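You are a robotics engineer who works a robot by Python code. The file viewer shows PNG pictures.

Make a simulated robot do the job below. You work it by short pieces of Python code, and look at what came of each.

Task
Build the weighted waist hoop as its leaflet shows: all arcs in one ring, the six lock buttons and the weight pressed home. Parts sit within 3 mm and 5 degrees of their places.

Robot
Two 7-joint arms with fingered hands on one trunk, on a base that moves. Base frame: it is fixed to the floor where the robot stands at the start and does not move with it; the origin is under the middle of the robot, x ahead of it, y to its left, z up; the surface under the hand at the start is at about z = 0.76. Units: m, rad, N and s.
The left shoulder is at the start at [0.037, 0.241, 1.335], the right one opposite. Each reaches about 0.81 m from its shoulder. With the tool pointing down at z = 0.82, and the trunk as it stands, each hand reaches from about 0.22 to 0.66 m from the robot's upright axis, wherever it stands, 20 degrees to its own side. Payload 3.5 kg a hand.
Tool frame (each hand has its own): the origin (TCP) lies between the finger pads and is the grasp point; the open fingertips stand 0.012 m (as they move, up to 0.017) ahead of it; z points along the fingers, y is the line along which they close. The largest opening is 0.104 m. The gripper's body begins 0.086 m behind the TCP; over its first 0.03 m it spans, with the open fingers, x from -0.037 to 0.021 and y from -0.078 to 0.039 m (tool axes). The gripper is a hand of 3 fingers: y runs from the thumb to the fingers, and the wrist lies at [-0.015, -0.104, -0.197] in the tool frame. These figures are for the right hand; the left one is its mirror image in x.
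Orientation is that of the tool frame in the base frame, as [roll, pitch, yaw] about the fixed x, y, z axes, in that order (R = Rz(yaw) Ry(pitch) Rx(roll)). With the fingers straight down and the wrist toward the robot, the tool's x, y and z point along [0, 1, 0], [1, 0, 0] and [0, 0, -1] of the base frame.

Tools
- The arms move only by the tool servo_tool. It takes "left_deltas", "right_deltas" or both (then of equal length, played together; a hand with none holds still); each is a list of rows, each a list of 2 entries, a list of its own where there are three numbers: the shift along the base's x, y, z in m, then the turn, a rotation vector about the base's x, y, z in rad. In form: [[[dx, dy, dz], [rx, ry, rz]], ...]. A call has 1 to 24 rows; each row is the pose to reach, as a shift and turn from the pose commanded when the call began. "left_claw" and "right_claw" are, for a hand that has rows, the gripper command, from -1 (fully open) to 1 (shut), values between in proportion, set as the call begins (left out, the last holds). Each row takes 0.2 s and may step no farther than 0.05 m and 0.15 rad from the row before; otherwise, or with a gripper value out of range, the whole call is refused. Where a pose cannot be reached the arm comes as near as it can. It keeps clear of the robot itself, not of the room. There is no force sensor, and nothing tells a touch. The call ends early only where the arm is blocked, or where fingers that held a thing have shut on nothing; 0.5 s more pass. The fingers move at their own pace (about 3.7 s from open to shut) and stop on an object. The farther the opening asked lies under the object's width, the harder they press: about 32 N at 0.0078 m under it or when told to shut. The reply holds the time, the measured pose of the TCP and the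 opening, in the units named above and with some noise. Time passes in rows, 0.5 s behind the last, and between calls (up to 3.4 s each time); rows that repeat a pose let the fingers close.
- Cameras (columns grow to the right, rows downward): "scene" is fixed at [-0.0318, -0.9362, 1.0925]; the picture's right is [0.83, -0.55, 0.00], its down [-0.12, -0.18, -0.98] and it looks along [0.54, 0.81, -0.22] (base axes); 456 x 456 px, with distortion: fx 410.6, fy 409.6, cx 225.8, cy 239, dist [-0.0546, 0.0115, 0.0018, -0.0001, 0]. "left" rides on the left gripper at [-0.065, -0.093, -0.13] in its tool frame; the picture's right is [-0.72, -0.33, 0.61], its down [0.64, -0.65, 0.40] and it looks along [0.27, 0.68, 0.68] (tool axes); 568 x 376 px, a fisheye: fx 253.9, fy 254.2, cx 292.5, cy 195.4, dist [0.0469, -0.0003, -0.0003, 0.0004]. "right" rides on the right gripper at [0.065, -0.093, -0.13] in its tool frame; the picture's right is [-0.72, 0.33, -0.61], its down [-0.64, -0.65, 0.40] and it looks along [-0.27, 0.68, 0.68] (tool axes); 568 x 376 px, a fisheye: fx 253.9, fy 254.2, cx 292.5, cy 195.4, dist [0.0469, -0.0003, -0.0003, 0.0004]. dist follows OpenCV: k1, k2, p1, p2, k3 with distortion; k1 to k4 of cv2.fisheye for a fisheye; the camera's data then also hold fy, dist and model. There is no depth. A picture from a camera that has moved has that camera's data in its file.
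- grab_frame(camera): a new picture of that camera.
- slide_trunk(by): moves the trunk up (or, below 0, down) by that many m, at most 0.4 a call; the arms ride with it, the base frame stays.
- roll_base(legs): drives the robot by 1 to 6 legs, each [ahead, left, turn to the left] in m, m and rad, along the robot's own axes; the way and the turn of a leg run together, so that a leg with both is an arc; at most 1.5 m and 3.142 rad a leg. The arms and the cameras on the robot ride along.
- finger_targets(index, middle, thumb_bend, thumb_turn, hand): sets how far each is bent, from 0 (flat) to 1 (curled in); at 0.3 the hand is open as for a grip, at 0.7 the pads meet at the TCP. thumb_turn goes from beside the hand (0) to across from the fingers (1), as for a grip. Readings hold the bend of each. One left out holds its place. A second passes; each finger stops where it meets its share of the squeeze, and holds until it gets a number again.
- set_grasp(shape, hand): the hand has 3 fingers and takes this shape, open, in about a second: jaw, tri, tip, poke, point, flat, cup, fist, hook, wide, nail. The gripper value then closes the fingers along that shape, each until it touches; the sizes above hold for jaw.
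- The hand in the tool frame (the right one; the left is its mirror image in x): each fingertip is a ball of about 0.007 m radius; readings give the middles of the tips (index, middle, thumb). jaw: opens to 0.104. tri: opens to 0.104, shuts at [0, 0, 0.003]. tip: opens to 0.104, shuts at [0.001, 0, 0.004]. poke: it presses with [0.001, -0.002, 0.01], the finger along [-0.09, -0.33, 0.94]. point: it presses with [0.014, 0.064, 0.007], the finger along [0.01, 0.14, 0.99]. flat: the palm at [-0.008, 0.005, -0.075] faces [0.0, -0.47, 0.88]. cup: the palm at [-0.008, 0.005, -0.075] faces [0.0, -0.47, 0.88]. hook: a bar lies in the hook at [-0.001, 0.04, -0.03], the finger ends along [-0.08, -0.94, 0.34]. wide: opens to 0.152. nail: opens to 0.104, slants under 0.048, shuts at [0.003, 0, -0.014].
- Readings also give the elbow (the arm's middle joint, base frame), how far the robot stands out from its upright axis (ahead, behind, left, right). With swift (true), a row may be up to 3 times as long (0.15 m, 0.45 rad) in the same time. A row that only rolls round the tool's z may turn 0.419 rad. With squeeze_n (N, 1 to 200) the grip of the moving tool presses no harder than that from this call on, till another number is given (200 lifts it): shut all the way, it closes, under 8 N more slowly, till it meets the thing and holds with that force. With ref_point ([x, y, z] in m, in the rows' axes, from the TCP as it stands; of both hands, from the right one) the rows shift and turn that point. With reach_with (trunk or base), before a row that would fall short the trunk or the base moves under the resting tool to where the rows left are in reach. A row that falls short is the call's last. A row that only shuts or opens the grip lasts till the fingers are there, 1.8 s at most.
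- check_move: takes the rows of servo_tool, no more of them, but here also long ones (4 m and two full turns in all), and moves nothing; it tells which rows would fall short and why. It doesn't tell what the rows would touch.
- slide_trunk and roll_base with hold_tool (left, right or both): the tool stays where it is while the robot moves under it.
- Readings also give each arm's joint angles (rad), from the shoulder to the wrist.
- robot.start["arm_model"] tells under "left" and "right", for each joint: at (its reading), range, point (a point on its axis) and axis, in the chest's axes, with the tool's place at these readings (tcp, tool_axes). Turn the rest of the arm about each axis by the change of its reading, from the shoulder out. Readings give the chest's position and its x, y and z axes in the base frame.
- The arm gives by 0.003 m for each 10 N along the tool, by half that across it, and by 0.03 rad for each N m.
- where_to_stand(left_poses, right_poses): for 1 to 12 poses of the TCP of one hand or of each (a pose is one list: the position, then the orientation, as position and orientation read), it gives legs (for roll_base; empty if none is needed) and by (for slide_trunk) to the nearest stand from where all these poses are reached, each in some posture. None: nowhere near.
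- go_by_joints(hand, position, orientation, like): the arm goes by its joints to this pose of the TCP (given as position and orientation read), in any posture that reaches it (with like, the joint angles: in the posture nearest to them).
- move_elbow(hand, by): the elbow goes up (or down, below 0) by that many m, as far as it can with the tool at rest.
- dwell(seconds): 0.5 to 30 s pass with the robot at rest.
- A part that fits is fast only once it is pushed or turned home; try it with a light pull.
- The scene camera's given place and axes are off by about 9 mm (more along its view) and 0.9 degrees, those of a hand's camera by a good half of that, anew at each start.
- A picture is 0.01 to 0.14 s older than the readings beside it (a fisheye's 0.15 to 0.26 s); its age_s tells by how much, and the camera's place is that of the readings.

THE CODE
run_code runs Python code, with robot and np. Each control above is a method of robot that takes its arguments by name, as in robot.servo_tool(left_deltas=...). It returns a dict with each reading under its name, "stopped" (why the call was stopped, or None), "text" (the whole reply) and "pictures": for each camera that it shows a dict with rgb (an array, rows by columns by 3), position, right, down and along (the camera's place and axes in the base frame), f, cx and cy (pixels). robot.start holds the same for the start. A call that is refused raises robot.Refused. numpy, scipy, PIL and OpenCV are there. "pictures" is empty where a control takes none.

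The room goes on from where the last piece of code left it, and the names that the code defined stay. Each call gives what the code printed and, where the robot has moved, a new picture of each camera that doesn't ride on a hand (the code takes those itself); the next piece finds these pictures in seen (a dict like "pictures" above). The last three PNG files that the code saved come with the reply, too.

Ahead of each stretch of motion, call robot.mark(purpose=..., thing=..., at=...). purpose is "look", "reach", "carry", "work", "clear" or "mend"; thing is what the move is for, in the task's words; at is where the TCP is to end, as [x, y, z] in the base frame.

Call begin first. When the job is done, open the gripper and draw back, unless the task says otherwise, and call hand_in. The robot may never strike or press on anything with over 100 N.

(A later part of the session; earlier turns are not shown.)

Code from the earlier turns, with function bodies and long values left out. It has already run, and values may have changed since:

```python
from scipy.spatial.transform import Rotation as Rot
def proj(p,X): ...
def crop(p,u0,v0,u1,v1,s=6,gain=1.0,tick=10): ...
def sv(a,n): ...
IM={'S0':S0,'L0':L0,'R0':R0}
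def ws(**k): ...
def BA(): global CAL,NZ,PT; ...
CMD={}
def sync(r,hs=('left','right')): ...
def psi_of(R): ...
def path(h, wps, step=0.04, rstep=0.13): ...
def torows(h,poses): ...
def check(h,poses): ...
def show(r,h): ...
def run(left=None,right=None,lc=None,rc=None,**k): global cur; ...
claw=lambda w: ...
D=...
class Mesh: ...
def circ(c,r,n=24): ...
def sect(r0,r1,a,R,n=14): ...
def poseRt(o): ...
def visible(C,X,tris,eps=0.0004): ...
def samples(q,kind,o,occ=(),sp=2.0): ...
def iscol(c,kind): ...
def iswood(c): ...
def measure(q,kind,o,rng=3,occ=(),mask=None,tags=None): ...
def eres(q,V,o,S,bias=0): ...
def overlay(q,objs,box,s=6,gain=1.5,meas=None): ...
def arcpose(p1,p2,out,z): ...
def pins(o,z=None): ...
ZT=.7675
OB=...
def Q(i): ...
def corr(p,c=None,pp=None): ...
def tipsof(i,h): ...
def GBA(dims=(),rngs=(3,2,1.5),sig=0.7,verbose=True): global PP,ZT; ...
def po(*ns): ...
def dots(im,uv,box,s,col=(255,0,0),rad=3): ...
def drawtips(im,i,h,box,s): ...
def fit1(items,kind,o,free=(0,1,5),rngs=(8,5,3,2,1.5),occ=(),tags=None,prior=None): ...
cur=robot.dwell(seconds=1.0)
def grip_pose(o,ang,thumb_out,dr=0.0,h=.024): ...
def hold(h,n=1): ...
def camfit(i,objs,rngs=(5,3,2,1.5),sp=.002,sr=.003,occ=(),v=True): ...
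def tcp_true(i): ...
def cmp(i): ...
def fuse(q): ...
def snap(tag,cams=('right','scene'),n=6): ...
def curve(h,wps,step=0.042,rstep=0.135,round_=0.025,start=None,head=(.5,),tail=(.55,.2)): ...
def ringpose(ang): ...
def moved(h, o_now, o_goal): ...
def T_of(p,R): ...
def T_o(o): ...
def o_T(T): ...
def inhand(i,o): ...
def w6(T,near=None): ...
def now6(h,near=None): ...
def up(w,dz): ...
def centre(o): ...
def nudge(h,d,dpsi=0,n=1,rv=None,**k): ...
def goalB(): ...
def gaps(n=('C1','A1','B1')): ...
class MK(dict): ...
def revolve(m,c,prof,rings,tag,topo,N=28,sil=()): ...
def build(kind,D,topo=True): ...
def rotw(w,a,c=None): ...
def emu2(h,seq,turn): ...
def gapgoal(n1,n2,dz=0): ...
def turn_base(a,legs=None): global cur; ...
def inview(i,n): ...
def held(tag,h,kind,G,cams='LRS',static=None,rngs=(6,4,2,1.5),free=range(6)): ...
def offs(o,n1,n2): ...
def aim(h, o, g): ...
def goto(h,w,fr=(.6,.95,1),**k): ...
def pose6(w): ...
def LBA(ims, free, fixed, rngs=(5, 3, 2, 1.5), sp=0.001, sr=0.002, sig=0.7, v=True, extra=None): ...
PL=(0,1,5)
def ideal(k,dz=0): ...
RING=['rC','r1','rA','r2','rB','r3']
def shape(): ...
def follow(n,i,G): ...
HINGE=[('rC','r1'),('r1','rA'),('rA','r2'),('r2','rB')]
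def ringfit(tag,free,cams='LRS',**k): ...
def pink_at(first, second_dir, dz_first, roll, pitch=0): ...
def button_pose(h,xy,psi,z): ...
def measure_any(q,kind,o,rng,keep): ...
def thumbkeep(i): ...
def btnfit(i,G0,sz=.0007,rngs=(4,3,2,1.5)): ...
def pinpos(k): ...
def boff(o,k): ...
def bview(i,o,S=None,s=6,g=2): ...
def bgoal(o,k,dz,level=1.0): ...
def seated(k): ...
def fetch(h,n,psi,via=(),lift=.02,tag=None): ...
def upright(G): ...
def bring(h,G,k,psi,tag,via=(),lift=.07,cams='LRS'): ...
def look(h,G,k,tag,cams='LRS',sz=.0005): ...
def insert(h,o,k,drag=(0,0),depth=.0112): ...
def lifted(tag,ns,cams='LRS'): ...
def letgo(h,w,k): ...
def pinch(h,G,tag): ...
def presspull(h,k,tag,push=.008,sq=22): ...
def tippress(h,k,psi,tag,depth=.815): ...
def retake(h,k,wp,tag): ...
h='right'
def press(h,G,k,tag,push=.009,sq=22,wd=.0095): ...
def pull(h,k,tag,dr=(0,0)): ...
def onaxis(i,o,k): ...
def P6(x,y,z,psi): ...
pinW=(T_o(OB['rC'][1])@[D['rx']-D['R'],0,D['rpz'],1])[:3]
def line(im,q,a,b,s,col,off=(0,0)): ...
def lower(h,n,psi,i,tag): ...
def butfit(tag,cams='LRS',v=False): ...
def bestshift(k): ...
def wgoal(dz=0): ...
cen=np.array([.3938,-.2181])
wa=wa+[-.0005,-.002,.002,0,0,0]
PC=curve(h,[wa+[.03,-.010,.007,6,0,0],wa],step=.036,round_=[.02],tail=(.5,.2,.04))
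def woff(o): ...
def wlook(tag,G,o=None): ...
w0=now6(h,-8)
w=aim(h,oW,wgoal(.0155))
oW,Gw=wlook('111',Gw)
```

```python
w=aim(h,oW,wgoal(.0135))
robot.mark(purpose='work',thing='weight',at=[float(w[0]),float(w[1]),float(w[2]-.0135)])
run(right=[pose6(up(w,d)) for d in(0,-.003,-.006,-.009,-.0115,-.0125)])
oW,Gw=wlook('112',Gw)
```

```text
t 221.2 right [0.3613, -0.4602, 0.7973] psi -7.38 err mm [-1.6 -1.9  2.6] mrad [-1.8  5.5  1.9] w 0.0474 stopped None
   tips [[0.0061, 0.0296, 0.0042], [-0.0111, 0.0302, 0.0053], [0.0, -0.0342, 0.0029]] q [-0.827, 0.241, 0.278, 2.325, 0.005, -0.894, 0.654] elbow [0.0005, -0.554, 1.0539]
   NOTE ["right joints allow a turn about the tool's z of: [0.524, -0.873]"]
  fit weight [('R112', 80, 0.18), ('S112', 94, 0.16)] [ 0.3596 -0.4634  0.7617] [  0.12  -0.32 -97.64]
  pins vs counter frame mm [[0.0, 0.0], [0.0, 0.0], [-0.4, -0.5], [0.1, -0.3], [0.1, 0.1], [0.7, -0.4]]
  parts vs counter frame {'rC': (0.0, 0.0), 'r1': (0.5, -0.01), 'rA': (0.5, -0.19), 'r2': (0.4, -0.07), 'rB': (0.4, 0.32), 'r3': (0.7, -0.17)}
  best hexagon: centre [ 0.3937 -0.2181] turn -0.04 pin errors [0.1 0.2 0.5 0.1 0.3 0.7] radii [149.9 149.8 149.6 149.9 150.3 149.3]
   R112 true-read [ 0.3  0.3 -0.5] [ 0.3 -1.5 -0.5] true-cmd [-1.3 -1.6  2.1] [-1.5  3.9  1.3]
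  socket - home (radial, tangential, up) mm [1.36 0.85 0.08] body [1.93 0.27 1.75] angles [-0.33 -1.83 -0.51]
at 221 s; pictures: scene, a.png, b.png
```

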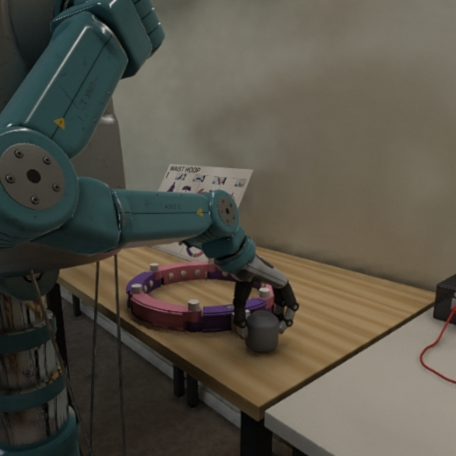

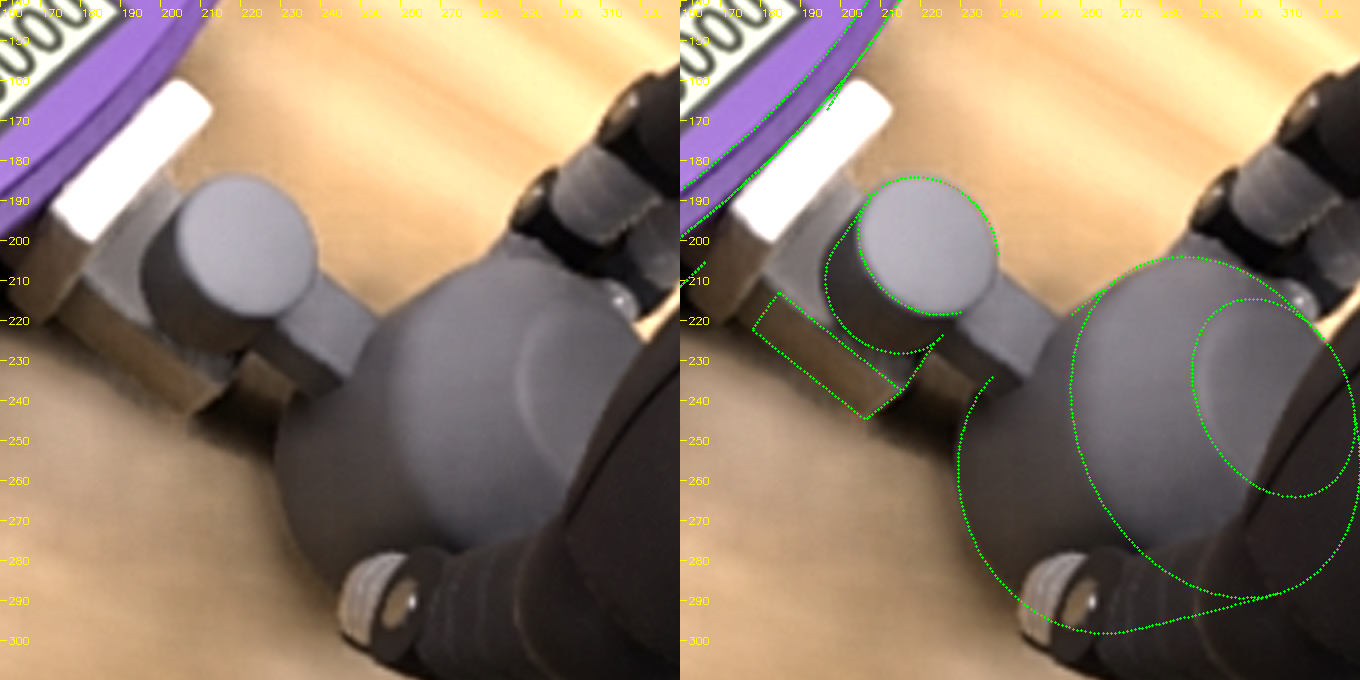

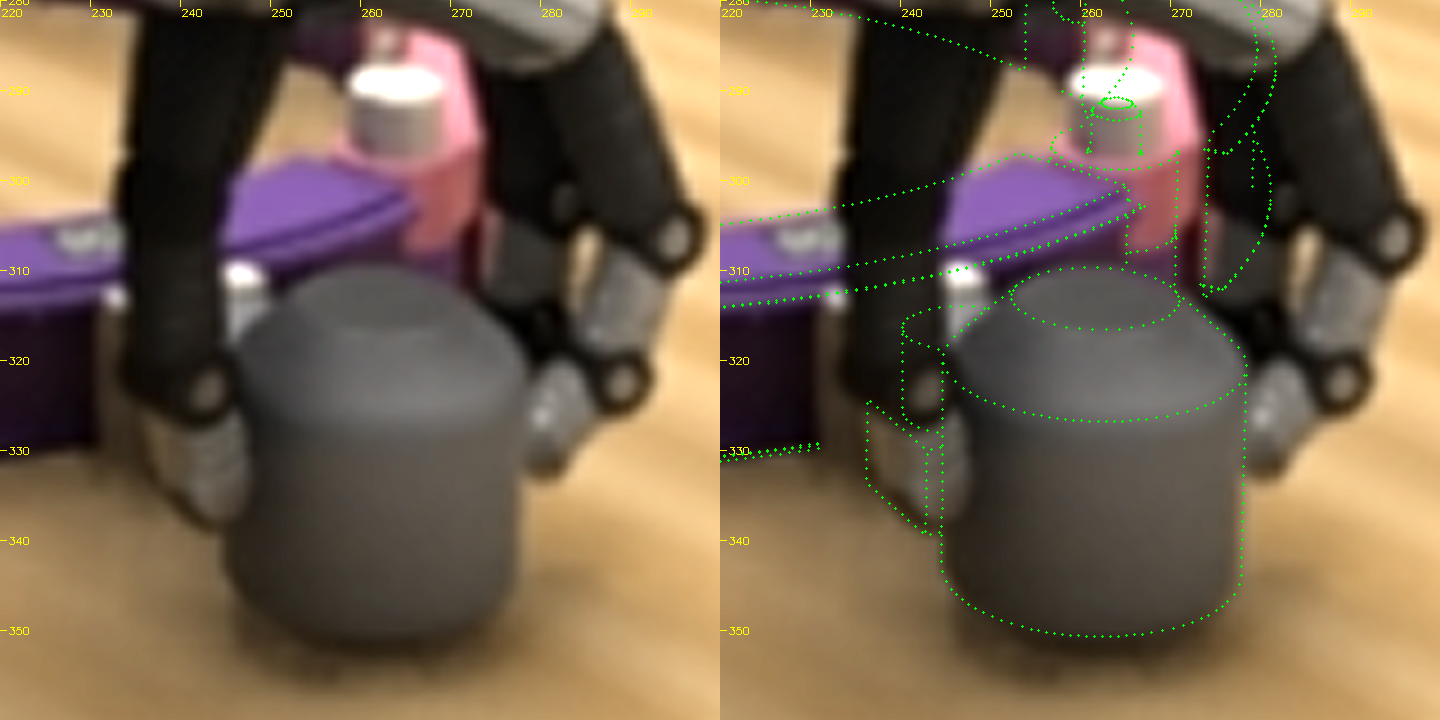

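```python
nudge(h,[0,.3,-1.8],n=1)
wbody=now6(h,-8)
run(right=hold(h),rc=claw(.066))
snap('113',('left','right','scene'))
OB['W']=('weight',wgoal(.0005))
def wfit(tag,free=(0,1,2,4,5)):
    ex=[(lambda a,b:(pins(a,.03)[1]-pins(b,.03)[0])[:2]/.0004,ns) for ns in HINGE]
    ex.append((lambda c,w:((T_o(c)@[D['rx']-D['R'],0,.025,1])-(T_o(w)@[-D['wd'],0,.025,1]))[:2]/.0002,('rC','W')))
    LBA([c+tag for c in 'LRS'],{**{n:PL for n in RING},'W':free},[],extra=ex,rngs=(3,2,1.5,1.2),v=False);shape();cmp('R'+tag)
    o=OB['W'][1].copy();woff(o);ob=[OB[n] for n in['W']+RING]
    u=np.round(proj(Q('R'+tag),pinW)).astype(int);bx=(u[0]-45,u[1]-55,u[0]+115,u[1]+105)
    sv(np.hstack([crop(IM['R'+tag],*bx,4,2.2),overlay(Q('R'+tag),ob,bx,4,2.2)]),'a.png')
    sv(np.hstack([crop(IM['S'+tag],210,280,290,360,9,1.8),overlay(Q('S'+tag),ob,(210,280,290,360),9,1.8)]),'b.png');return o
oW=wfit('113')
```

```text
t 221.8 right [0.3616, -0.4591, 0.7963] psi -7.38 err mm [-1.3 -1.1  3.4] mrad [-1.8  5.5  1.9] w 0.0481 stopped None
   tips [[0.0047, 0.0299, 0.0038], [-0.0111, 0.0302, 0.0053], [0.0, -0.0342, 0.0029]] q [-0.827, 0.237, 0.276, 2.323, 0.0, -0.892, 0.653] elbow [-0.0021, -0.5548, 1.0542]
   NOTE ["right joints allow a turn about the tool's z of: [0.524, -0.873]"]
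t 223.0 right [0.3613, -0.4596, 0.7947] psi -7.26 err mm [-1.6 -1.6  1.8] mrad [-1.8  5.5  3.9] w 0.065 stopped None
   tips [[0.0057, 0.039, 0.0042], [-0.0107, 0.0401, 0.0038], [-0.0001, -0.0408, 0.0026]] q [-0.826, 0.237, 0.276, 2.32, 0.0, -0.888, 0.653] elbow [-0.0021, -0.5548, 1.0542]
   NOTE ["right joints allow a turn about the tool's z of: [0.524, -0.873]"]
  pins vs counter frame mm [[0.0, 0.0], [0.0, 0.0], [-0.7, -0.1], [-0.6, -0.1], [-0.5, 0.2], [0.3, -0.4]]
  parts vs counter frame {'rC': (0.0, 0.0), 'r1': (0.6, 0.15), 'rA': (0.7, -0.07), 'r2': (0.6, -0.05), 'rB': (0.3, 0.39), 'r3': (0.4, -0.06)}
  best hexagon: centre [ 0.394  -0.2183] turn 0.06 pin errors [0.2 0.1 0.6 0.2 0.4 0.6] radii [149.8 150.  149.5 149.8 150.4 149.4]
   R113 true-read [ 0.2 -0.1 -0.3] [ 0.  -1.4 -0.9] true-cmd [-1.4 -1.7  1.5] [-1.7  4.   3. ]
  socket - home (radial, tangential, up) mm [ 0.13 -0.02  0.79] body [ 0.39 -0.14  1.52] angles [ 0.   -0.8  -0.13]
at 223 s; pictures: scene, a.png, b.png
```

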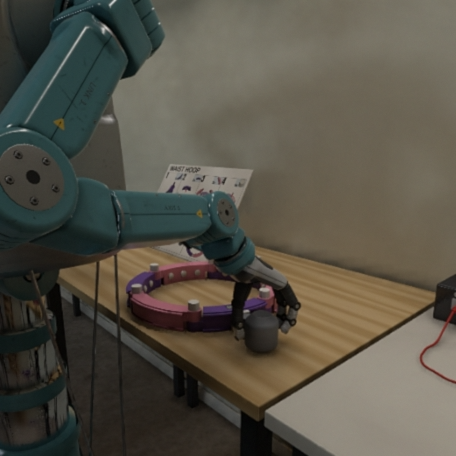

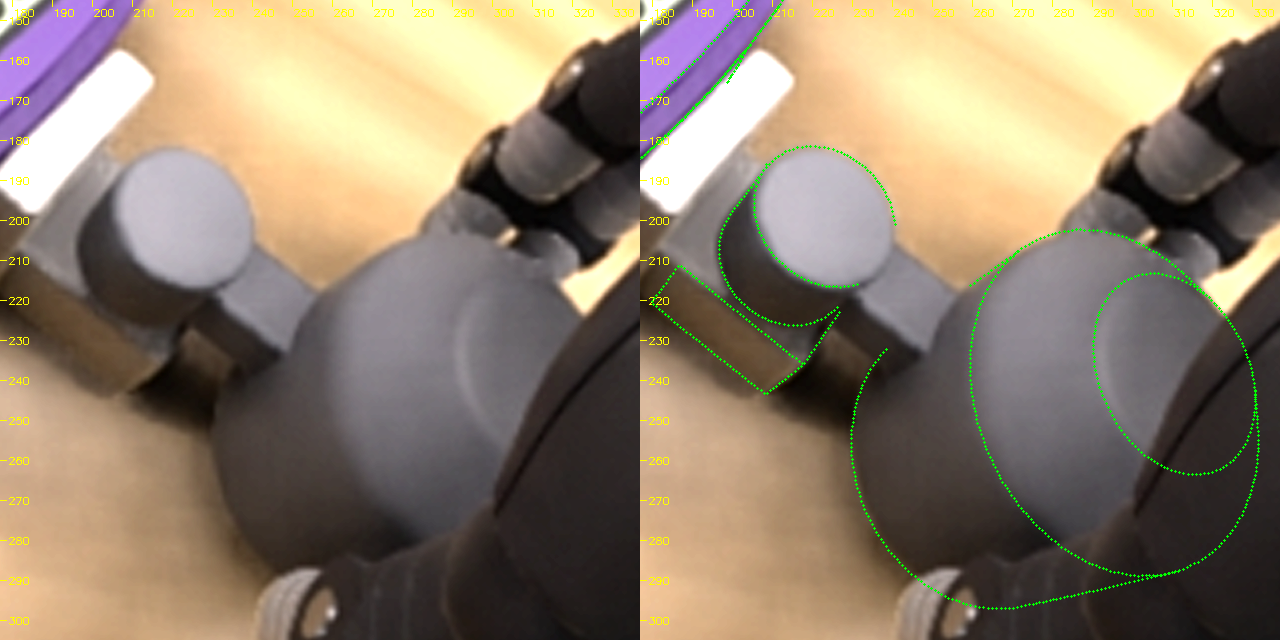

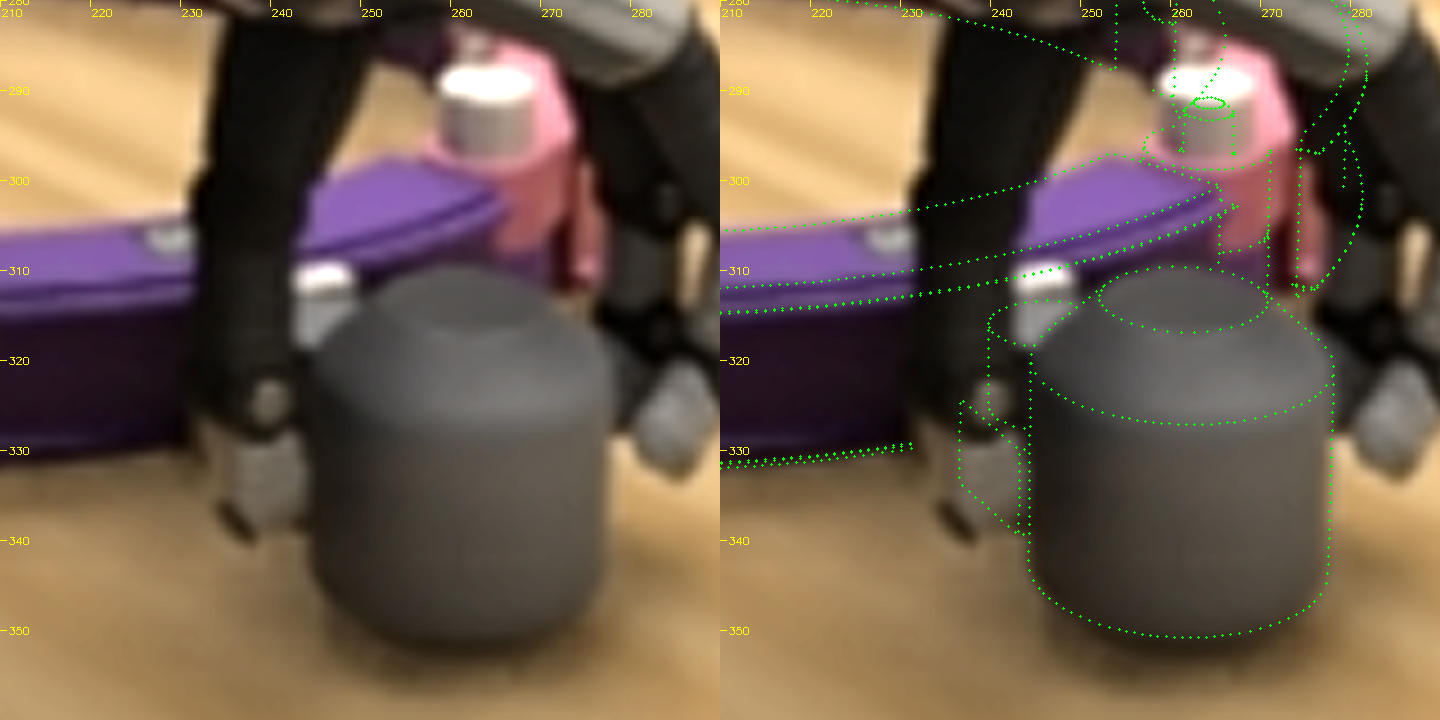

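```python
sW=(T_o(oW)@[-D['wd'],0,D['s1'],1])[:3]
e=tcp_true('R113')[0]-CMD[h][0]
ws=button_pose(h,sW,-7.5,sW[2]+.0114+.006);ws[:3]-=e;ws[4:]=0
w0=now6(h,-8);print(w0,ws)
robot.mark(purpose='work',thing='weight',at=[float(ws[0]),float(ws[1]),.808])
f=lambda a,b:pose6(np.r_[w0[:2]+(ws-w0)[:2]*a,w0[2]+(ws-w0)[2]*b,w0[3:]+(ws-w0)[3:]*a])
run(right=[f(.25,.35),f(.7,.85),f(.95,1),f(1,1)])
run(right=hold(h),rc=1,squeeze_n=20)
snap('114',('left','right','scene'));oW=wfit('114');r=IM['R114']['read'];print(r['right_width'],r['right_fingertips'])
sW=(T_o(oW)@[-D['wd'],0,D['s1'],1]);print('socket top in hand',np.round((np.linalg.inv(T_of(*tcp_true('R114')))@sW)[:3]*1e3,1))
```

```text
[ 0.3629 -0.458   0.7929 -7.4822  0.0339  0.9429] [ 0.3681 -0.4074  0.8133 -7.5     0.      0.    ]
t 224.2 right [0.3695, -0.4073, 0.8158] psi -7.38 err mm [1.4 0.1 2.5] mrad [-0.5 11.8  2.1] w 0.0651 stopped None
   tips [[0.006, 0.0407, 0.0047], [-0.0107, 0.0401, 0.0038], [-0.0001, -0.0408, 0.0026]] q [-0.717, 0.216, 0.119, 2.417, -0.162, -1.103, 0.703] elbow [0.0132, -0.5343, 1.0317]
   NOTE ["right joints allow a turn about the tool's z of: [0.349, -1.222]"]
t 227.1 right [0.3695, -0.4073, 0.8159] psi -7.32 err mm [1.4 0.1 2.6] mrad [-1.7  9.9  3.1] w 0.0001 stopped None
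   tips [[0.0063, 0.0027, 0.0044], [-0.0113, 0.0011, 0.0034], [-0.0006, -0.0043, 0.0022]] q [-0.719, 0.216, 0.119, 2.417, -0.161, -1.103, 0.703] elbow [0.0132, -0.5343, 1.0317]
   NOTE ["right joints allow a turn about the tool's z of: [0.349, -1.222]"]
  pins vs counter frame mm [[0.0, 0.0], [0.0, 0.0], [-1.2, 0.5], [-1.8, 0.2], [-1.8, -0.1], [-0.6, -1.0]]
  parts vs counter frame {'rC': (0.0, 0.0), 'r1': (0.9, 0.37), 'rA': (1.6, 0.22), 'r2': (2.0, 0.19), 'rB': (1.5, 0.57), 'r3': (0.7, 0.24)}
  best hexagon: centre [ 0.3941 -0.2181] turn 0.29 pin errors [0.6 0.3 0.5 0.3 0.3 0.4] radii [149.4 150.3 149.6 149.7 150.3 149.6]
   R114 true-read [-2.3 -1.4 -0.1] [ 0.3  0.7 -0.1] true-cmd [-0.9 -1.3  2.5] [-1.4 10.6  3. ]
  socket - home (radial, tangential, up) mm [ 0.09 -0.01  0.74] body [0.31 0.27 1.37] angles [ 0.   -0.68  0.3 ]
0.0001 [[0.0063, 0.0027, 0.0044], [-0.0113, 0.0011, 0.0034], [-0.0006, -0.0043, 0.0022]]
socket top in hand [-2.2  0.2 18.5]
at 227 s; pictures: scene, a.png, b.png
```

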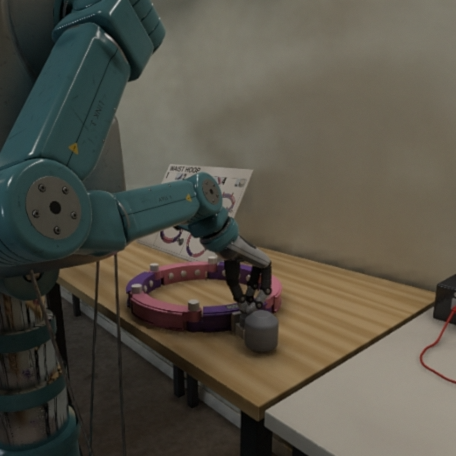

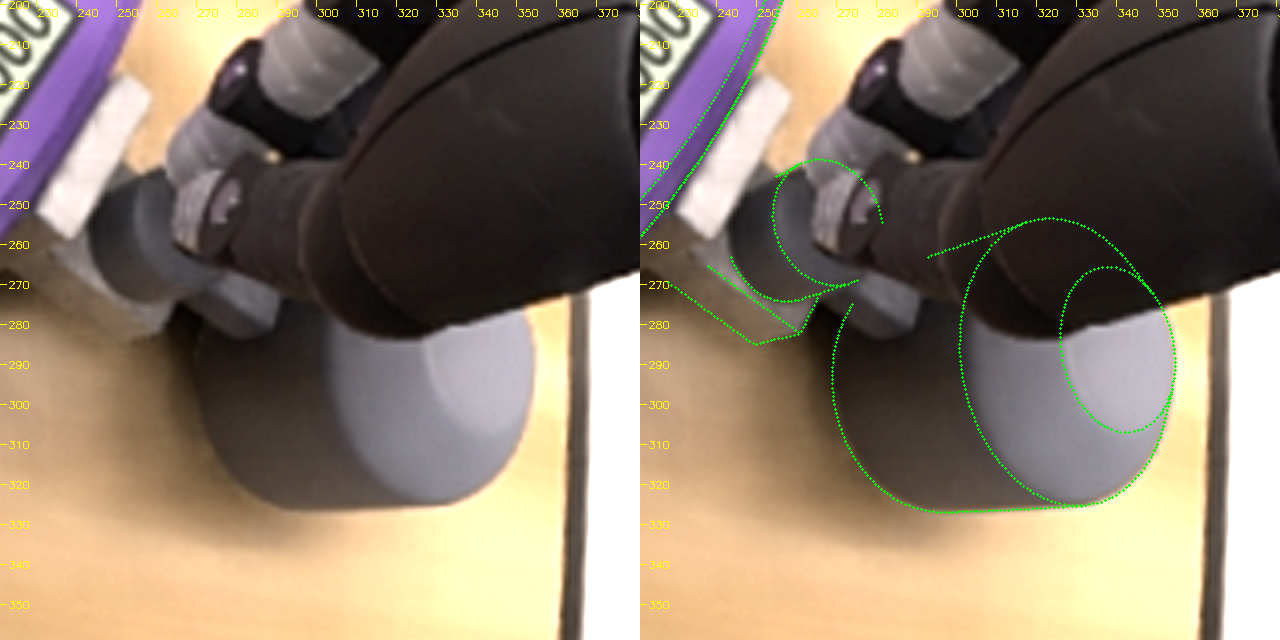

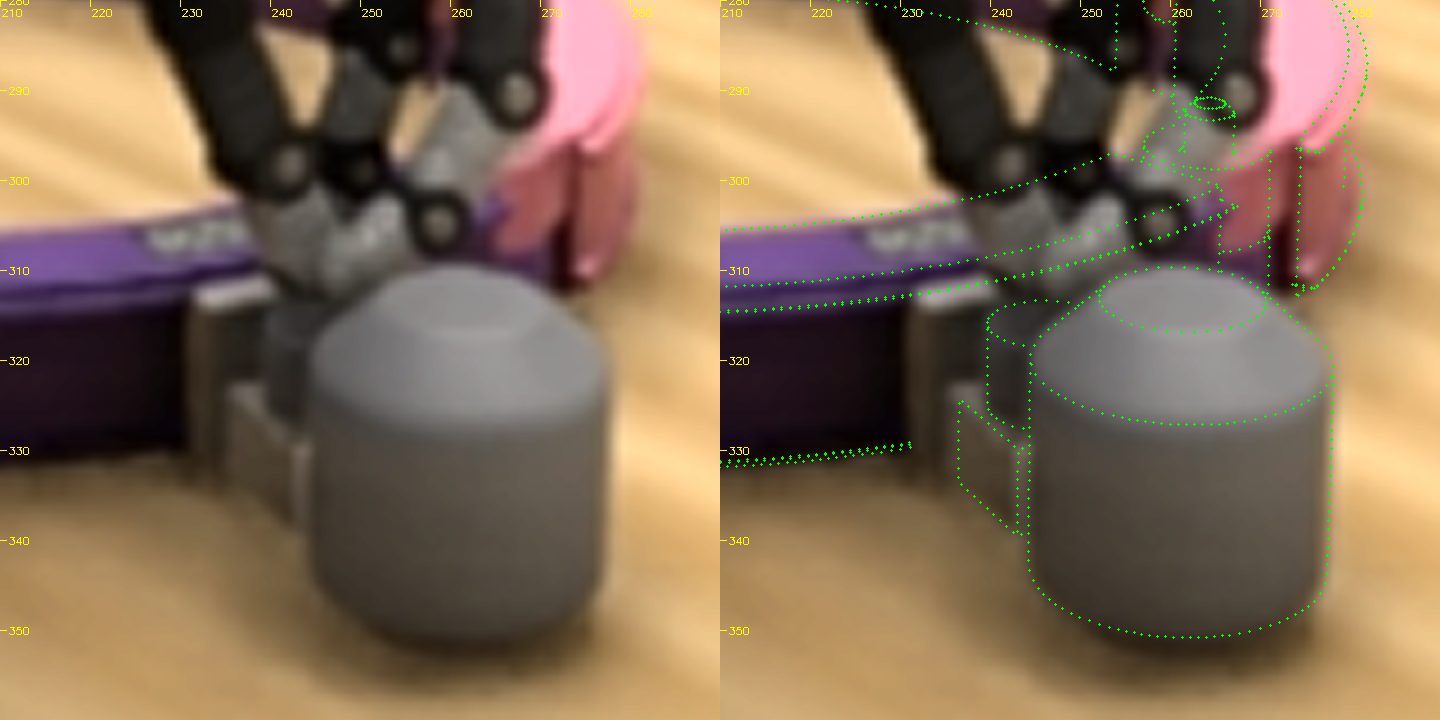

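```python
run(right=[pose6(up(ws,d)) for d in(-.005,-.009,-.013,-.0175,-.019,-.019)])
snap('115',('left','right','scene'));oW=wfit('115')
sv(np.hstack([crop(IM[i],220,295,285,360,11,1.8) for i in('S114','S115')]),'c.png')
```

```text
t 228.6 right [0.3656, -0.4064, 0.8083] psi -7.09 err mm [-2.5  1.  14. ] mrad [4.8 6.  7.1] w 0.0001 stopped None
   tips [[0.0071, -0.0006, 0.0025], [-0.0095, 0.0012, 0.0028], [-0.0023, -0.0037, 0.0019]] q [-0.716, 0.208, 0.113, 2.388, -0.169, -1.07, 0.705] elbow [0.0138, -0.5308, 1.0264]
   NOTE ["right joints allow a turn about the tool's z of: [0.349, -1.396]"]
  pins vs counter frame mm [[0.0, 0.0], [0.0, 0.0], [-1.1, 0.3], [-1.3, 0.2], [-1.5, -0.1], [-0.5, -0.9]]
  parts vs counter frame {'rC': (0.0, 0.0), 'r1': (0.8, 0.33), 'rA': (1.2, 0.09), 'r2': (1.5, 0.19), 'rB': (1.3, 0.49), 'r3': (0.7, 0.18)}
  best hexagon: centre [ 0.394  -0.2183] turn 0.23 pin errors [0.5 0.2 0.5 0.1 0.3 0.4] radii [149.5 150.2 149.6 149.9 150.3 149.7]
   R115 true-read [ 0.5 -0.6  0.2] [-1.9 -0.3 -1.6] true-cmd [-2.   0.5 14.2] [3.  5.8 5.5]
  socket - home (radial, tangential, up) mm [ 0.12  0.   -0.67] body [0.49 0.44 0.37] angles [ 0.   -1.14  0.48]
at 229 s; pictures: scene, a.png, b.png, c.png
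```

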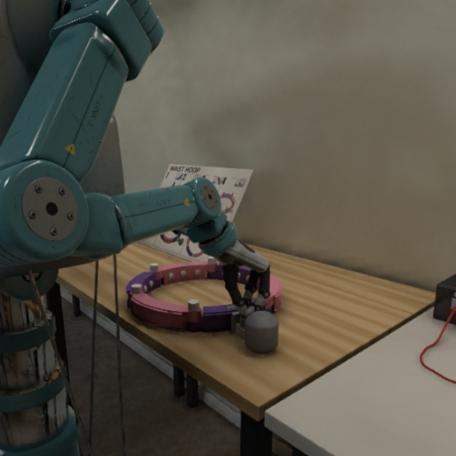

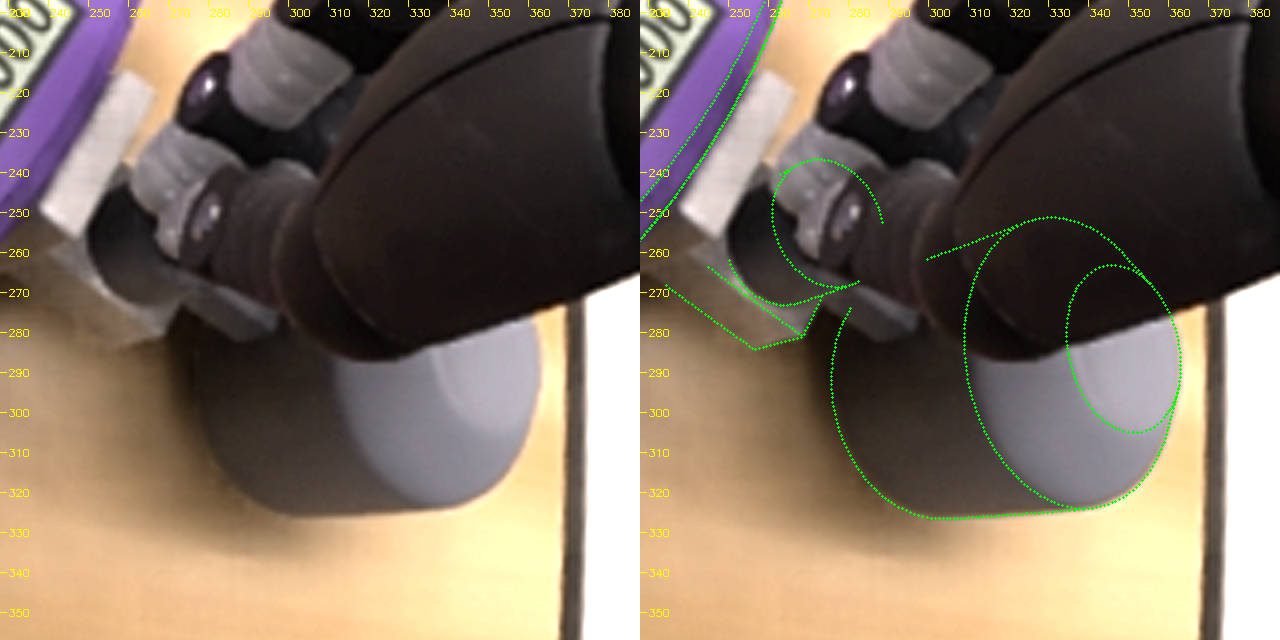

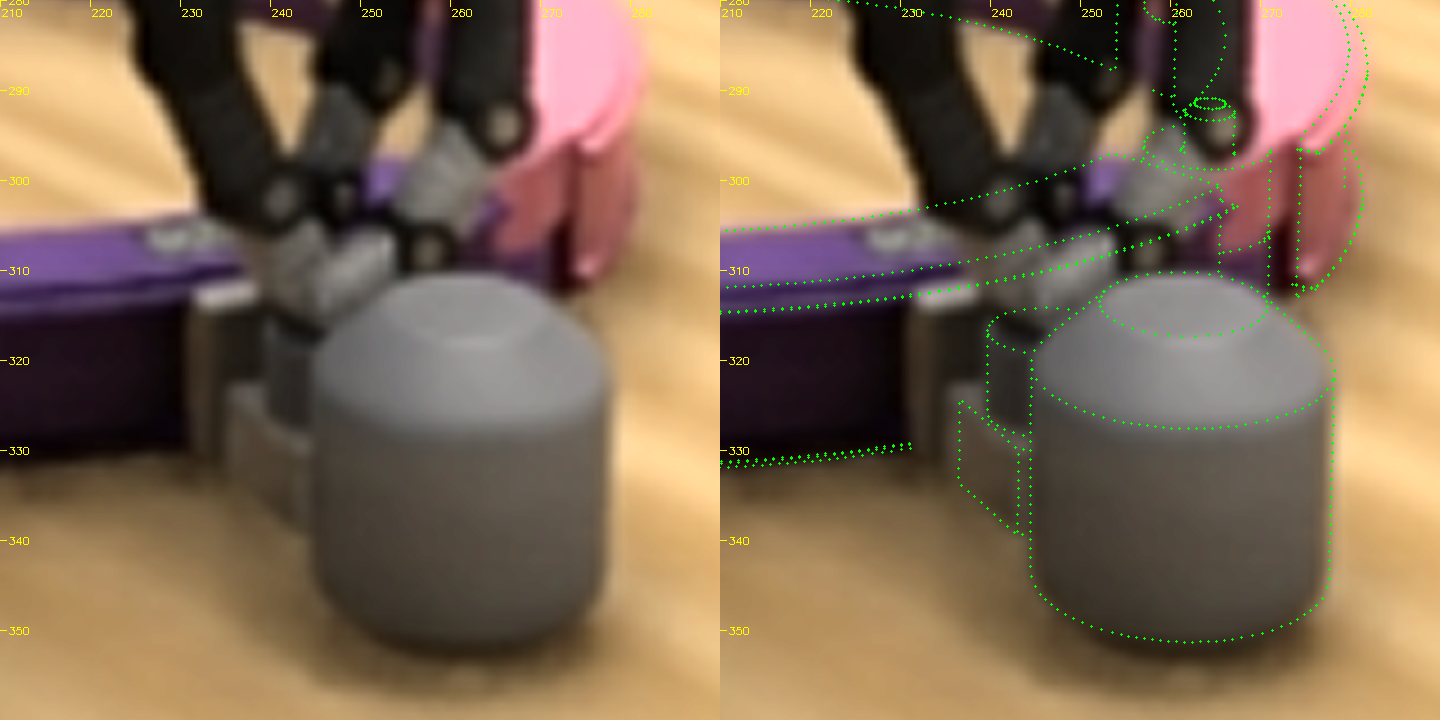

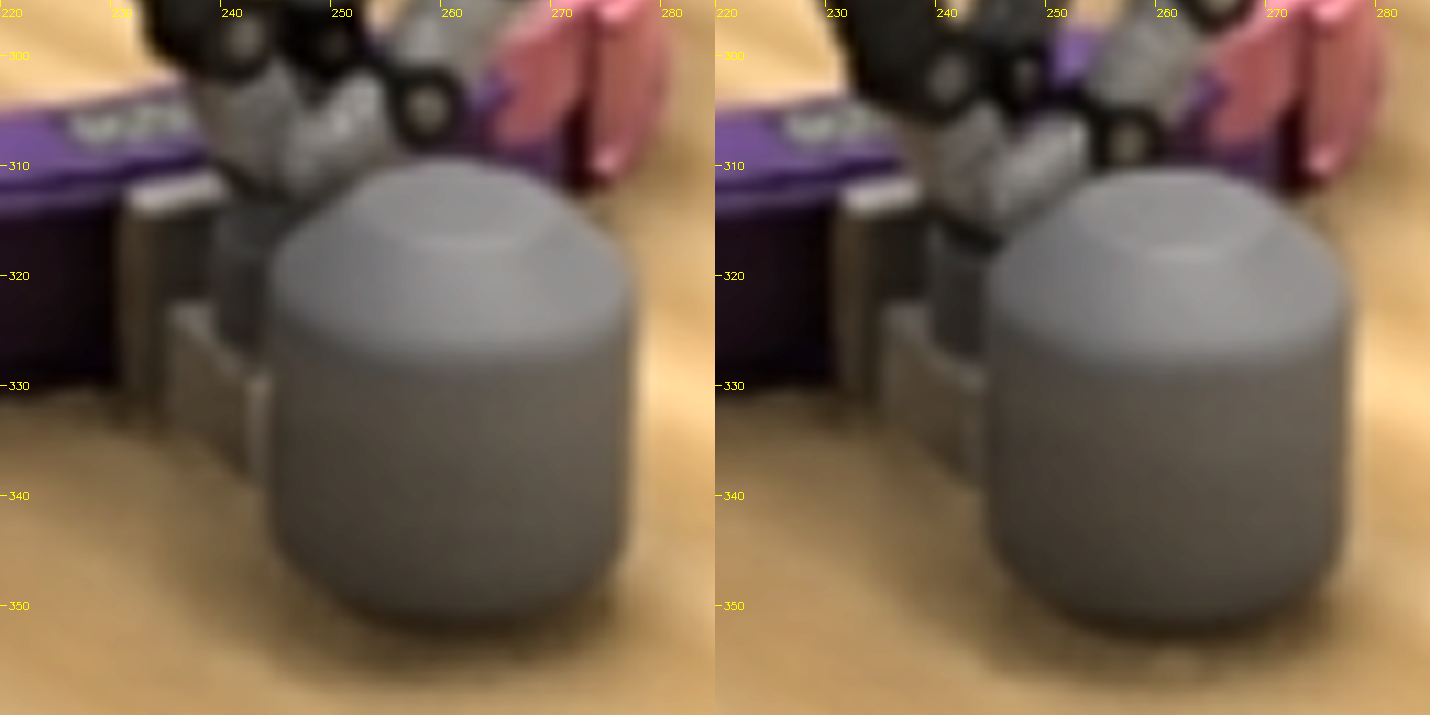

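```python
run(right=[pose6(up(ws,d)) for d in(-.010,-.003)])
run(right=hold(h),rc=claw(.066))
print(cur['right_width'])
w0=now6(h,-8);wb=up(wbody,.0005)
robot.mark(purpose='work',thing='weight',at=list(map(float,wb[:3])))
f=lambda a,b:pose6(np.r_[w0[:2]+(wb-w0)[:2]*a,w0[2]+(wb-w0)[2]*b,w0[3:]+(wb-w0)[3:]*a])
snap('116',('left','right','scene'));oW=wfit('116');r=IM['R116']['read'];print(r['right_width'],r['right_fingertips'])
assert r['right_width']>.062
run(right=[f(.25,.1),f(.7,.6),f(.95,.95),f(1,1)])
snap('117',('left','right','scene'));oW=wfit('117');print(np.round(inhand('R117',oW)[:3,3]*1e3,1))
```

```text
t 229.4 right [0.3667, -0.408, 0.812] psi -7.32 err mm [-1.4 -0.6  1.7] mrad [2.2 9.4 3.1] w 0.0001 stopped None
   tips [[0.0078, -0.0004, 0.0032], [-0.0101, 0.0015, 0.0033], [-0.0011, -0.002, 0.0009]] q [-0.719, 0.209, 0.119, 2.405, -0.162, -1.089, 0.702] elbow [0.0106, -0.5313, 1.0295]
   NOTE ["right joints allow a turn about the tool's z of: [0.349, -1.222]"]
t 230.5 right [0.3665, -0.4081, 0.8119] psi -7.32 err mm [-1.6 -0.7  1.6] mrad [0.2 9.6 3.1] w 0.0649 stopped None
   tips [[0.0056, 0.0399, 0.0035], [-0.011, 0.0404, 0.0041], [0.0, -0.0413, 0.0029]] q [-0.719, 0.208, 0.119, 2.403, -0.166, -1.087, 0.702] elbow [0.0122, -0.5311, 1.0322]
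   NOTE ["right joints allow a turn about the tool's z of: [0.349, -1.222]"]
0.0649
  pins vs counter frame mm [[0.0, 0.0], [0.0, 0.0], [-1.0, 0.2], [-1.3, 0.1], [-1.5, 0.0], [-0.5, -0.8]]
  parts vs counter frame {'rC': (0.0, 0.0), 'r1': (0.7, 0.28), 'rA': (1.2, 0.1), 'r2': (1.5, 0.1), 'rB': (1.2, 0.49), 'r3': (0.6, 0.12)}
  best hexagon: centre [ 0.3942 -0.2181] turn 0.21 pin errors [0.5 0.2 0.5 0.2 0.4 0.3] radii [149.5 150.2 149.6 149.8 150.4 149.7]
   R116 true-read [-0.2 -0.8 -0.1] [-0.6  1.  -0.7] true-cmd [-1.8 -1.5  1.5] [-0.4 10.6  2.4]
  socket - home (radial, tangential, up) mm [0.03 0.05 0.21] body [0.13 0.43 0.48] angles [ 0.   -0.3   0.41]
0.0649 [[0.0056, 0.0399, 0.0035], [-0.011, 0.0404, 0.0041], [0.0, -0.0413, 0.0029]]
t 231.6 right [0.3628, -0.4605, 0.7944] psi -7.78 err mm [-0.1 -2.5  1. ] mrad [ 0.4  6.2 -5.1] w 0.0651 stopped None
   tips [[0.0056, 0.0399, 0.0035], [-0.011, 0.0404, 0.0041], [0.0, -0.0413, 0.0029]] q [-0.836, 0.279, 0.255, 2.316, -0.023, -0.89, 0.721] elbow [0.003, -0.5644, 1.0599]
   NOTE ["right joints allow a turn about the tool's z of: [0.524, -0.873]"]
  pins vs counter frame mm [[0.0, 0.0], [0.0, 0.0], [-0.6, -0.2], [-0.3, -0.1], [-0.4, 0.3], [0.3, -0.2]]
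  parts vs counter frame {'rC': (0.0, 0.0), 'r1': (0.5, 0.1), 'rA': (0.5, -0.11), 'r2': (0.4, -0.08), 'rB': (0.1, 0.31), 'r3': (0.3, -0.07)}
  best hexagon: centre [ 0.3941 -0.2182] turn 0.02 pin errors [0.2 0.1 0.5 0.2 0.4 0.5] radii [149.9 150.  149.6 149.8 150.4 149.5]
   R117 true-read [-1.1  0.3  0.3] [ 0.2 -1.8  0. ] true-cmd [-1.2 -2.2  1.3] [ 0.6  4.4 -5.1]
  socket - home (radial, tangential, up) mm [0.09 0.01 0.  ] body [0.26 0.35 0.47] angles [ 0.   -0.51  0.37]
[-3.6 -1.3 34. ]
at 232 s; pictures: scene, a.png, b.png
```

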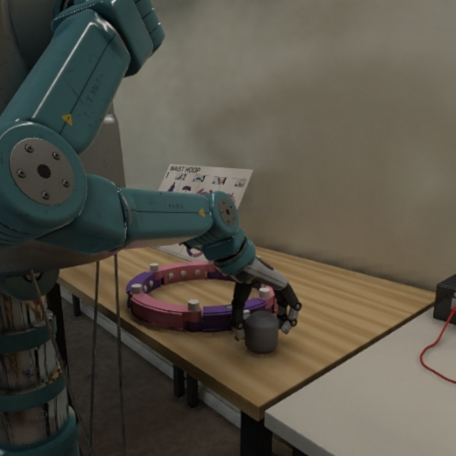

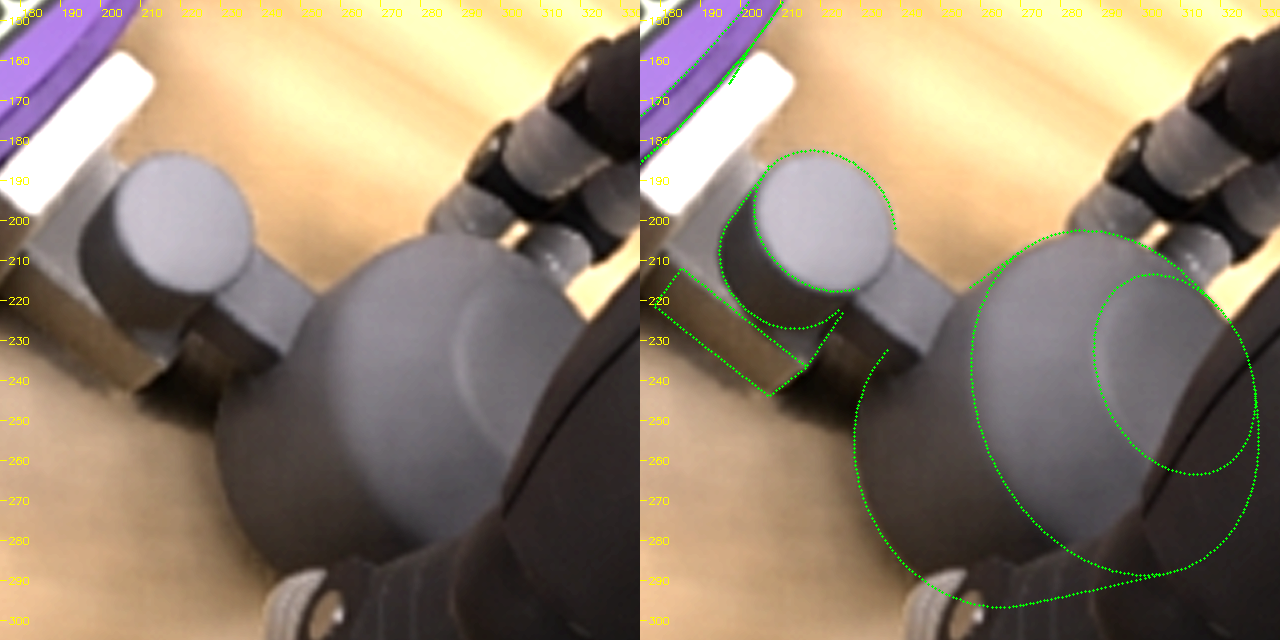

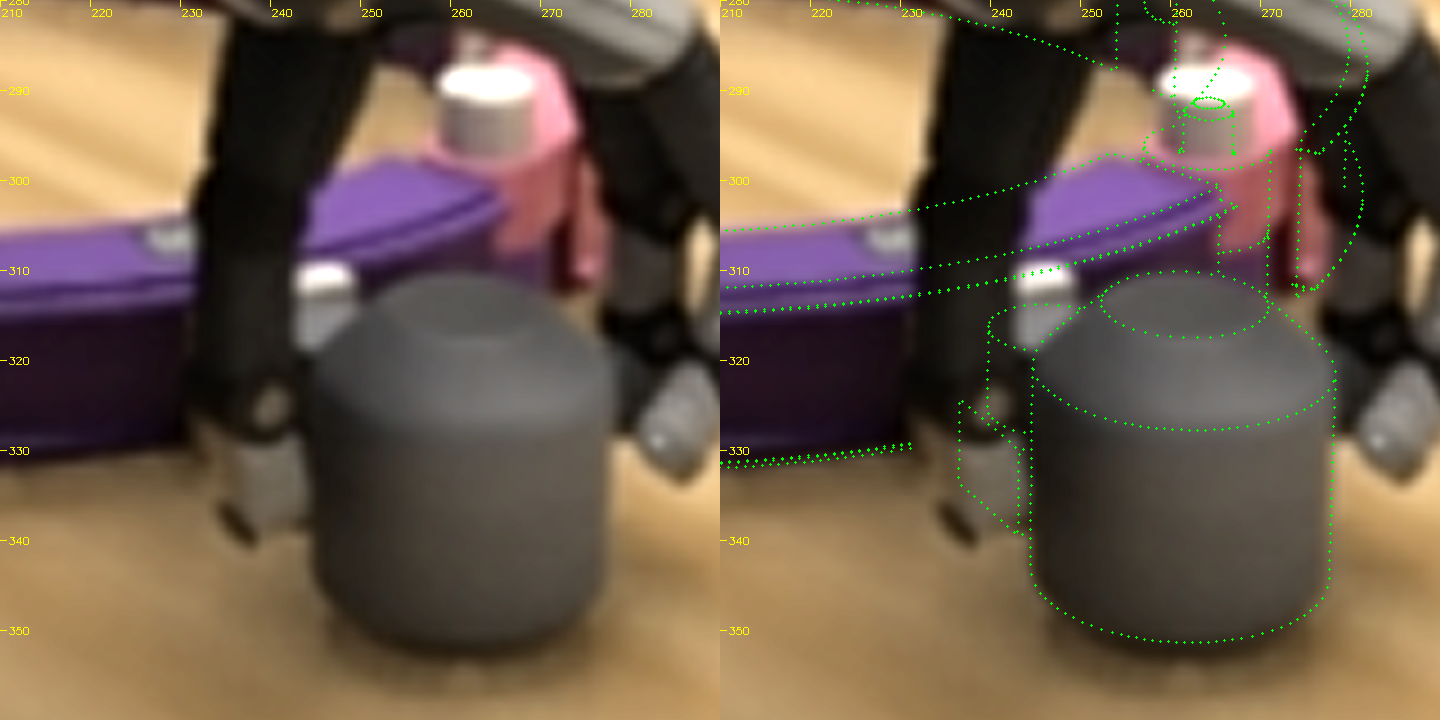

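```python
gC=OB['rC'][1].copy();gW=oW.copy()
run(right=hold(h),rc=claw(.047),squeeze_n=18)
run(right=[pose6(up(wb,d)) for d in(.0015,.0035,.0045)])
snap('118',('left','right','scene'))
OB['W'][1][2]+=.003
keepO={n:(OB[n][0],OB[n][1].copy()) for n in RING}
LBA([c+'118' for c in 'LRS'],{**{n:PL for n in RING},**{n:range(6) for n in('rC','r1','r3','W')}},[],rngs=(4,3,2,1.5),v=False,extra=[(lambda a,b:(pins(a,.03)[1]-pins(b,.03)[0])/.0004,x) for x in HINGE])
print('ends over the table',{n:np.round((pins(OB[n][1],0)[:,2]-ZT)*1e3,1).tolist() for n in('rC','r1','r3')},'runner',round(((T_o(OB['rC'][1])@[.045,0,0,1])[2]-ZT)*1e3,1),'weight',round((OB['W'][1][2]-ZT)*1e3,1))
shape();woff(OB['W'][1]);print('counter moved',np.round((OB['rC'][1]-gC)[:2]*1e3,1),np.round(np.degrees(OB['rC'][1]-gC)[3:],2),'weight moved',np.round((OB['W'][1]-gW)[:2]*1e3,1),np.round(np.degrees(OB['W'][1]-gW)[3:],2))
sv(np.hstack([crop(IM[i],180,285,290,360,7,1.8) for i in('S117','S118')]),'c.png')
sv(np.hstack([crop(IM[i],150,140,290,280,5,2) for i in('R117','R118')]),'a.png')
```

```text
t 233.2 right [0.363, -0.4606, 0.7945] psi -7.78 err mm [ 0.1 -2.6  1.1] mrad [-1.9  4.5 -5.2] w 0.0467 stopped None
   tips [[0.006, 0.0315, 0.0037], [-0.0109, 0.031, 0.0041], [0.0002, -0.0319, 0.0026]] q [-0.836, 0.278, 0.255, 2.316, -0.026, -0.89, 0.721] elbow [0.0025, -0.5649, 1.0586]
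   NOTE ["right joints allow a turn about the tool's z of: [0.524, -0.873]"]
t 234.3 right [0.3607, -0.4604, 0.7987] psi -7.78 err mm [-2.2 -2.4  0.8] mrad [-1.6  6.5 -5.1] w 0.0489 stopped None
   tips [[0.006, 0.0315, 0.0037], [-0.0101, 0.0319, 0.0038], [0.0004, -0.0331, 0.0029]] q [-0.845, 0.3, 0.253, 2.334, -0.026, -0.906, 0.745] elbow [0.0051, -0.5678, 1.0611]
   NOTE ["right joints allow a turn about the tool's z of: [0.524, -0.873]"]
ends over the table {'rC': [0.4, 0.5], 'r1': [0.3, 0.1], 'r3': [0.0, 0.3]} runner 1.6 weight 3.5
  pins vs counter frame mm [[0.1, 0.9], [0.1, 0.9], [1.2, -1.1], [2.1, -0.8], [2.4, 0.9], [2.1, 1.2]]
  parts vs counter frame {'rC': (0.0, 0.0), 'r1': (0.8, -0.72), 'rA': (2.0, -0.37), 'r2': (2.4, -0.6), 'rB': (2.5, -0.13), 'r3': (1.1, -0.85)}
  best hexagon: centre [ 0.3939 -0.2179] turn -0.46 pin errors [0.3 1.  0.3 0.4 0.2 0.7] radii [150.3 149.  150.1 149.6 150.2 149.4]
  socket - home (radial, tangential, up) mm [ 0.42  0.38 -0.42] body [0.88 0.33 0.9 ] angles [-0.14 -1.45 -0.01]
counter moved [-0.2 -0.3] [ 0.05 -1.04  0.57] weight moved [ 0.7 -1. ] [-0.09 -1.98  0.19]
at 234 s; pictures: scene, c.png, a.png
```

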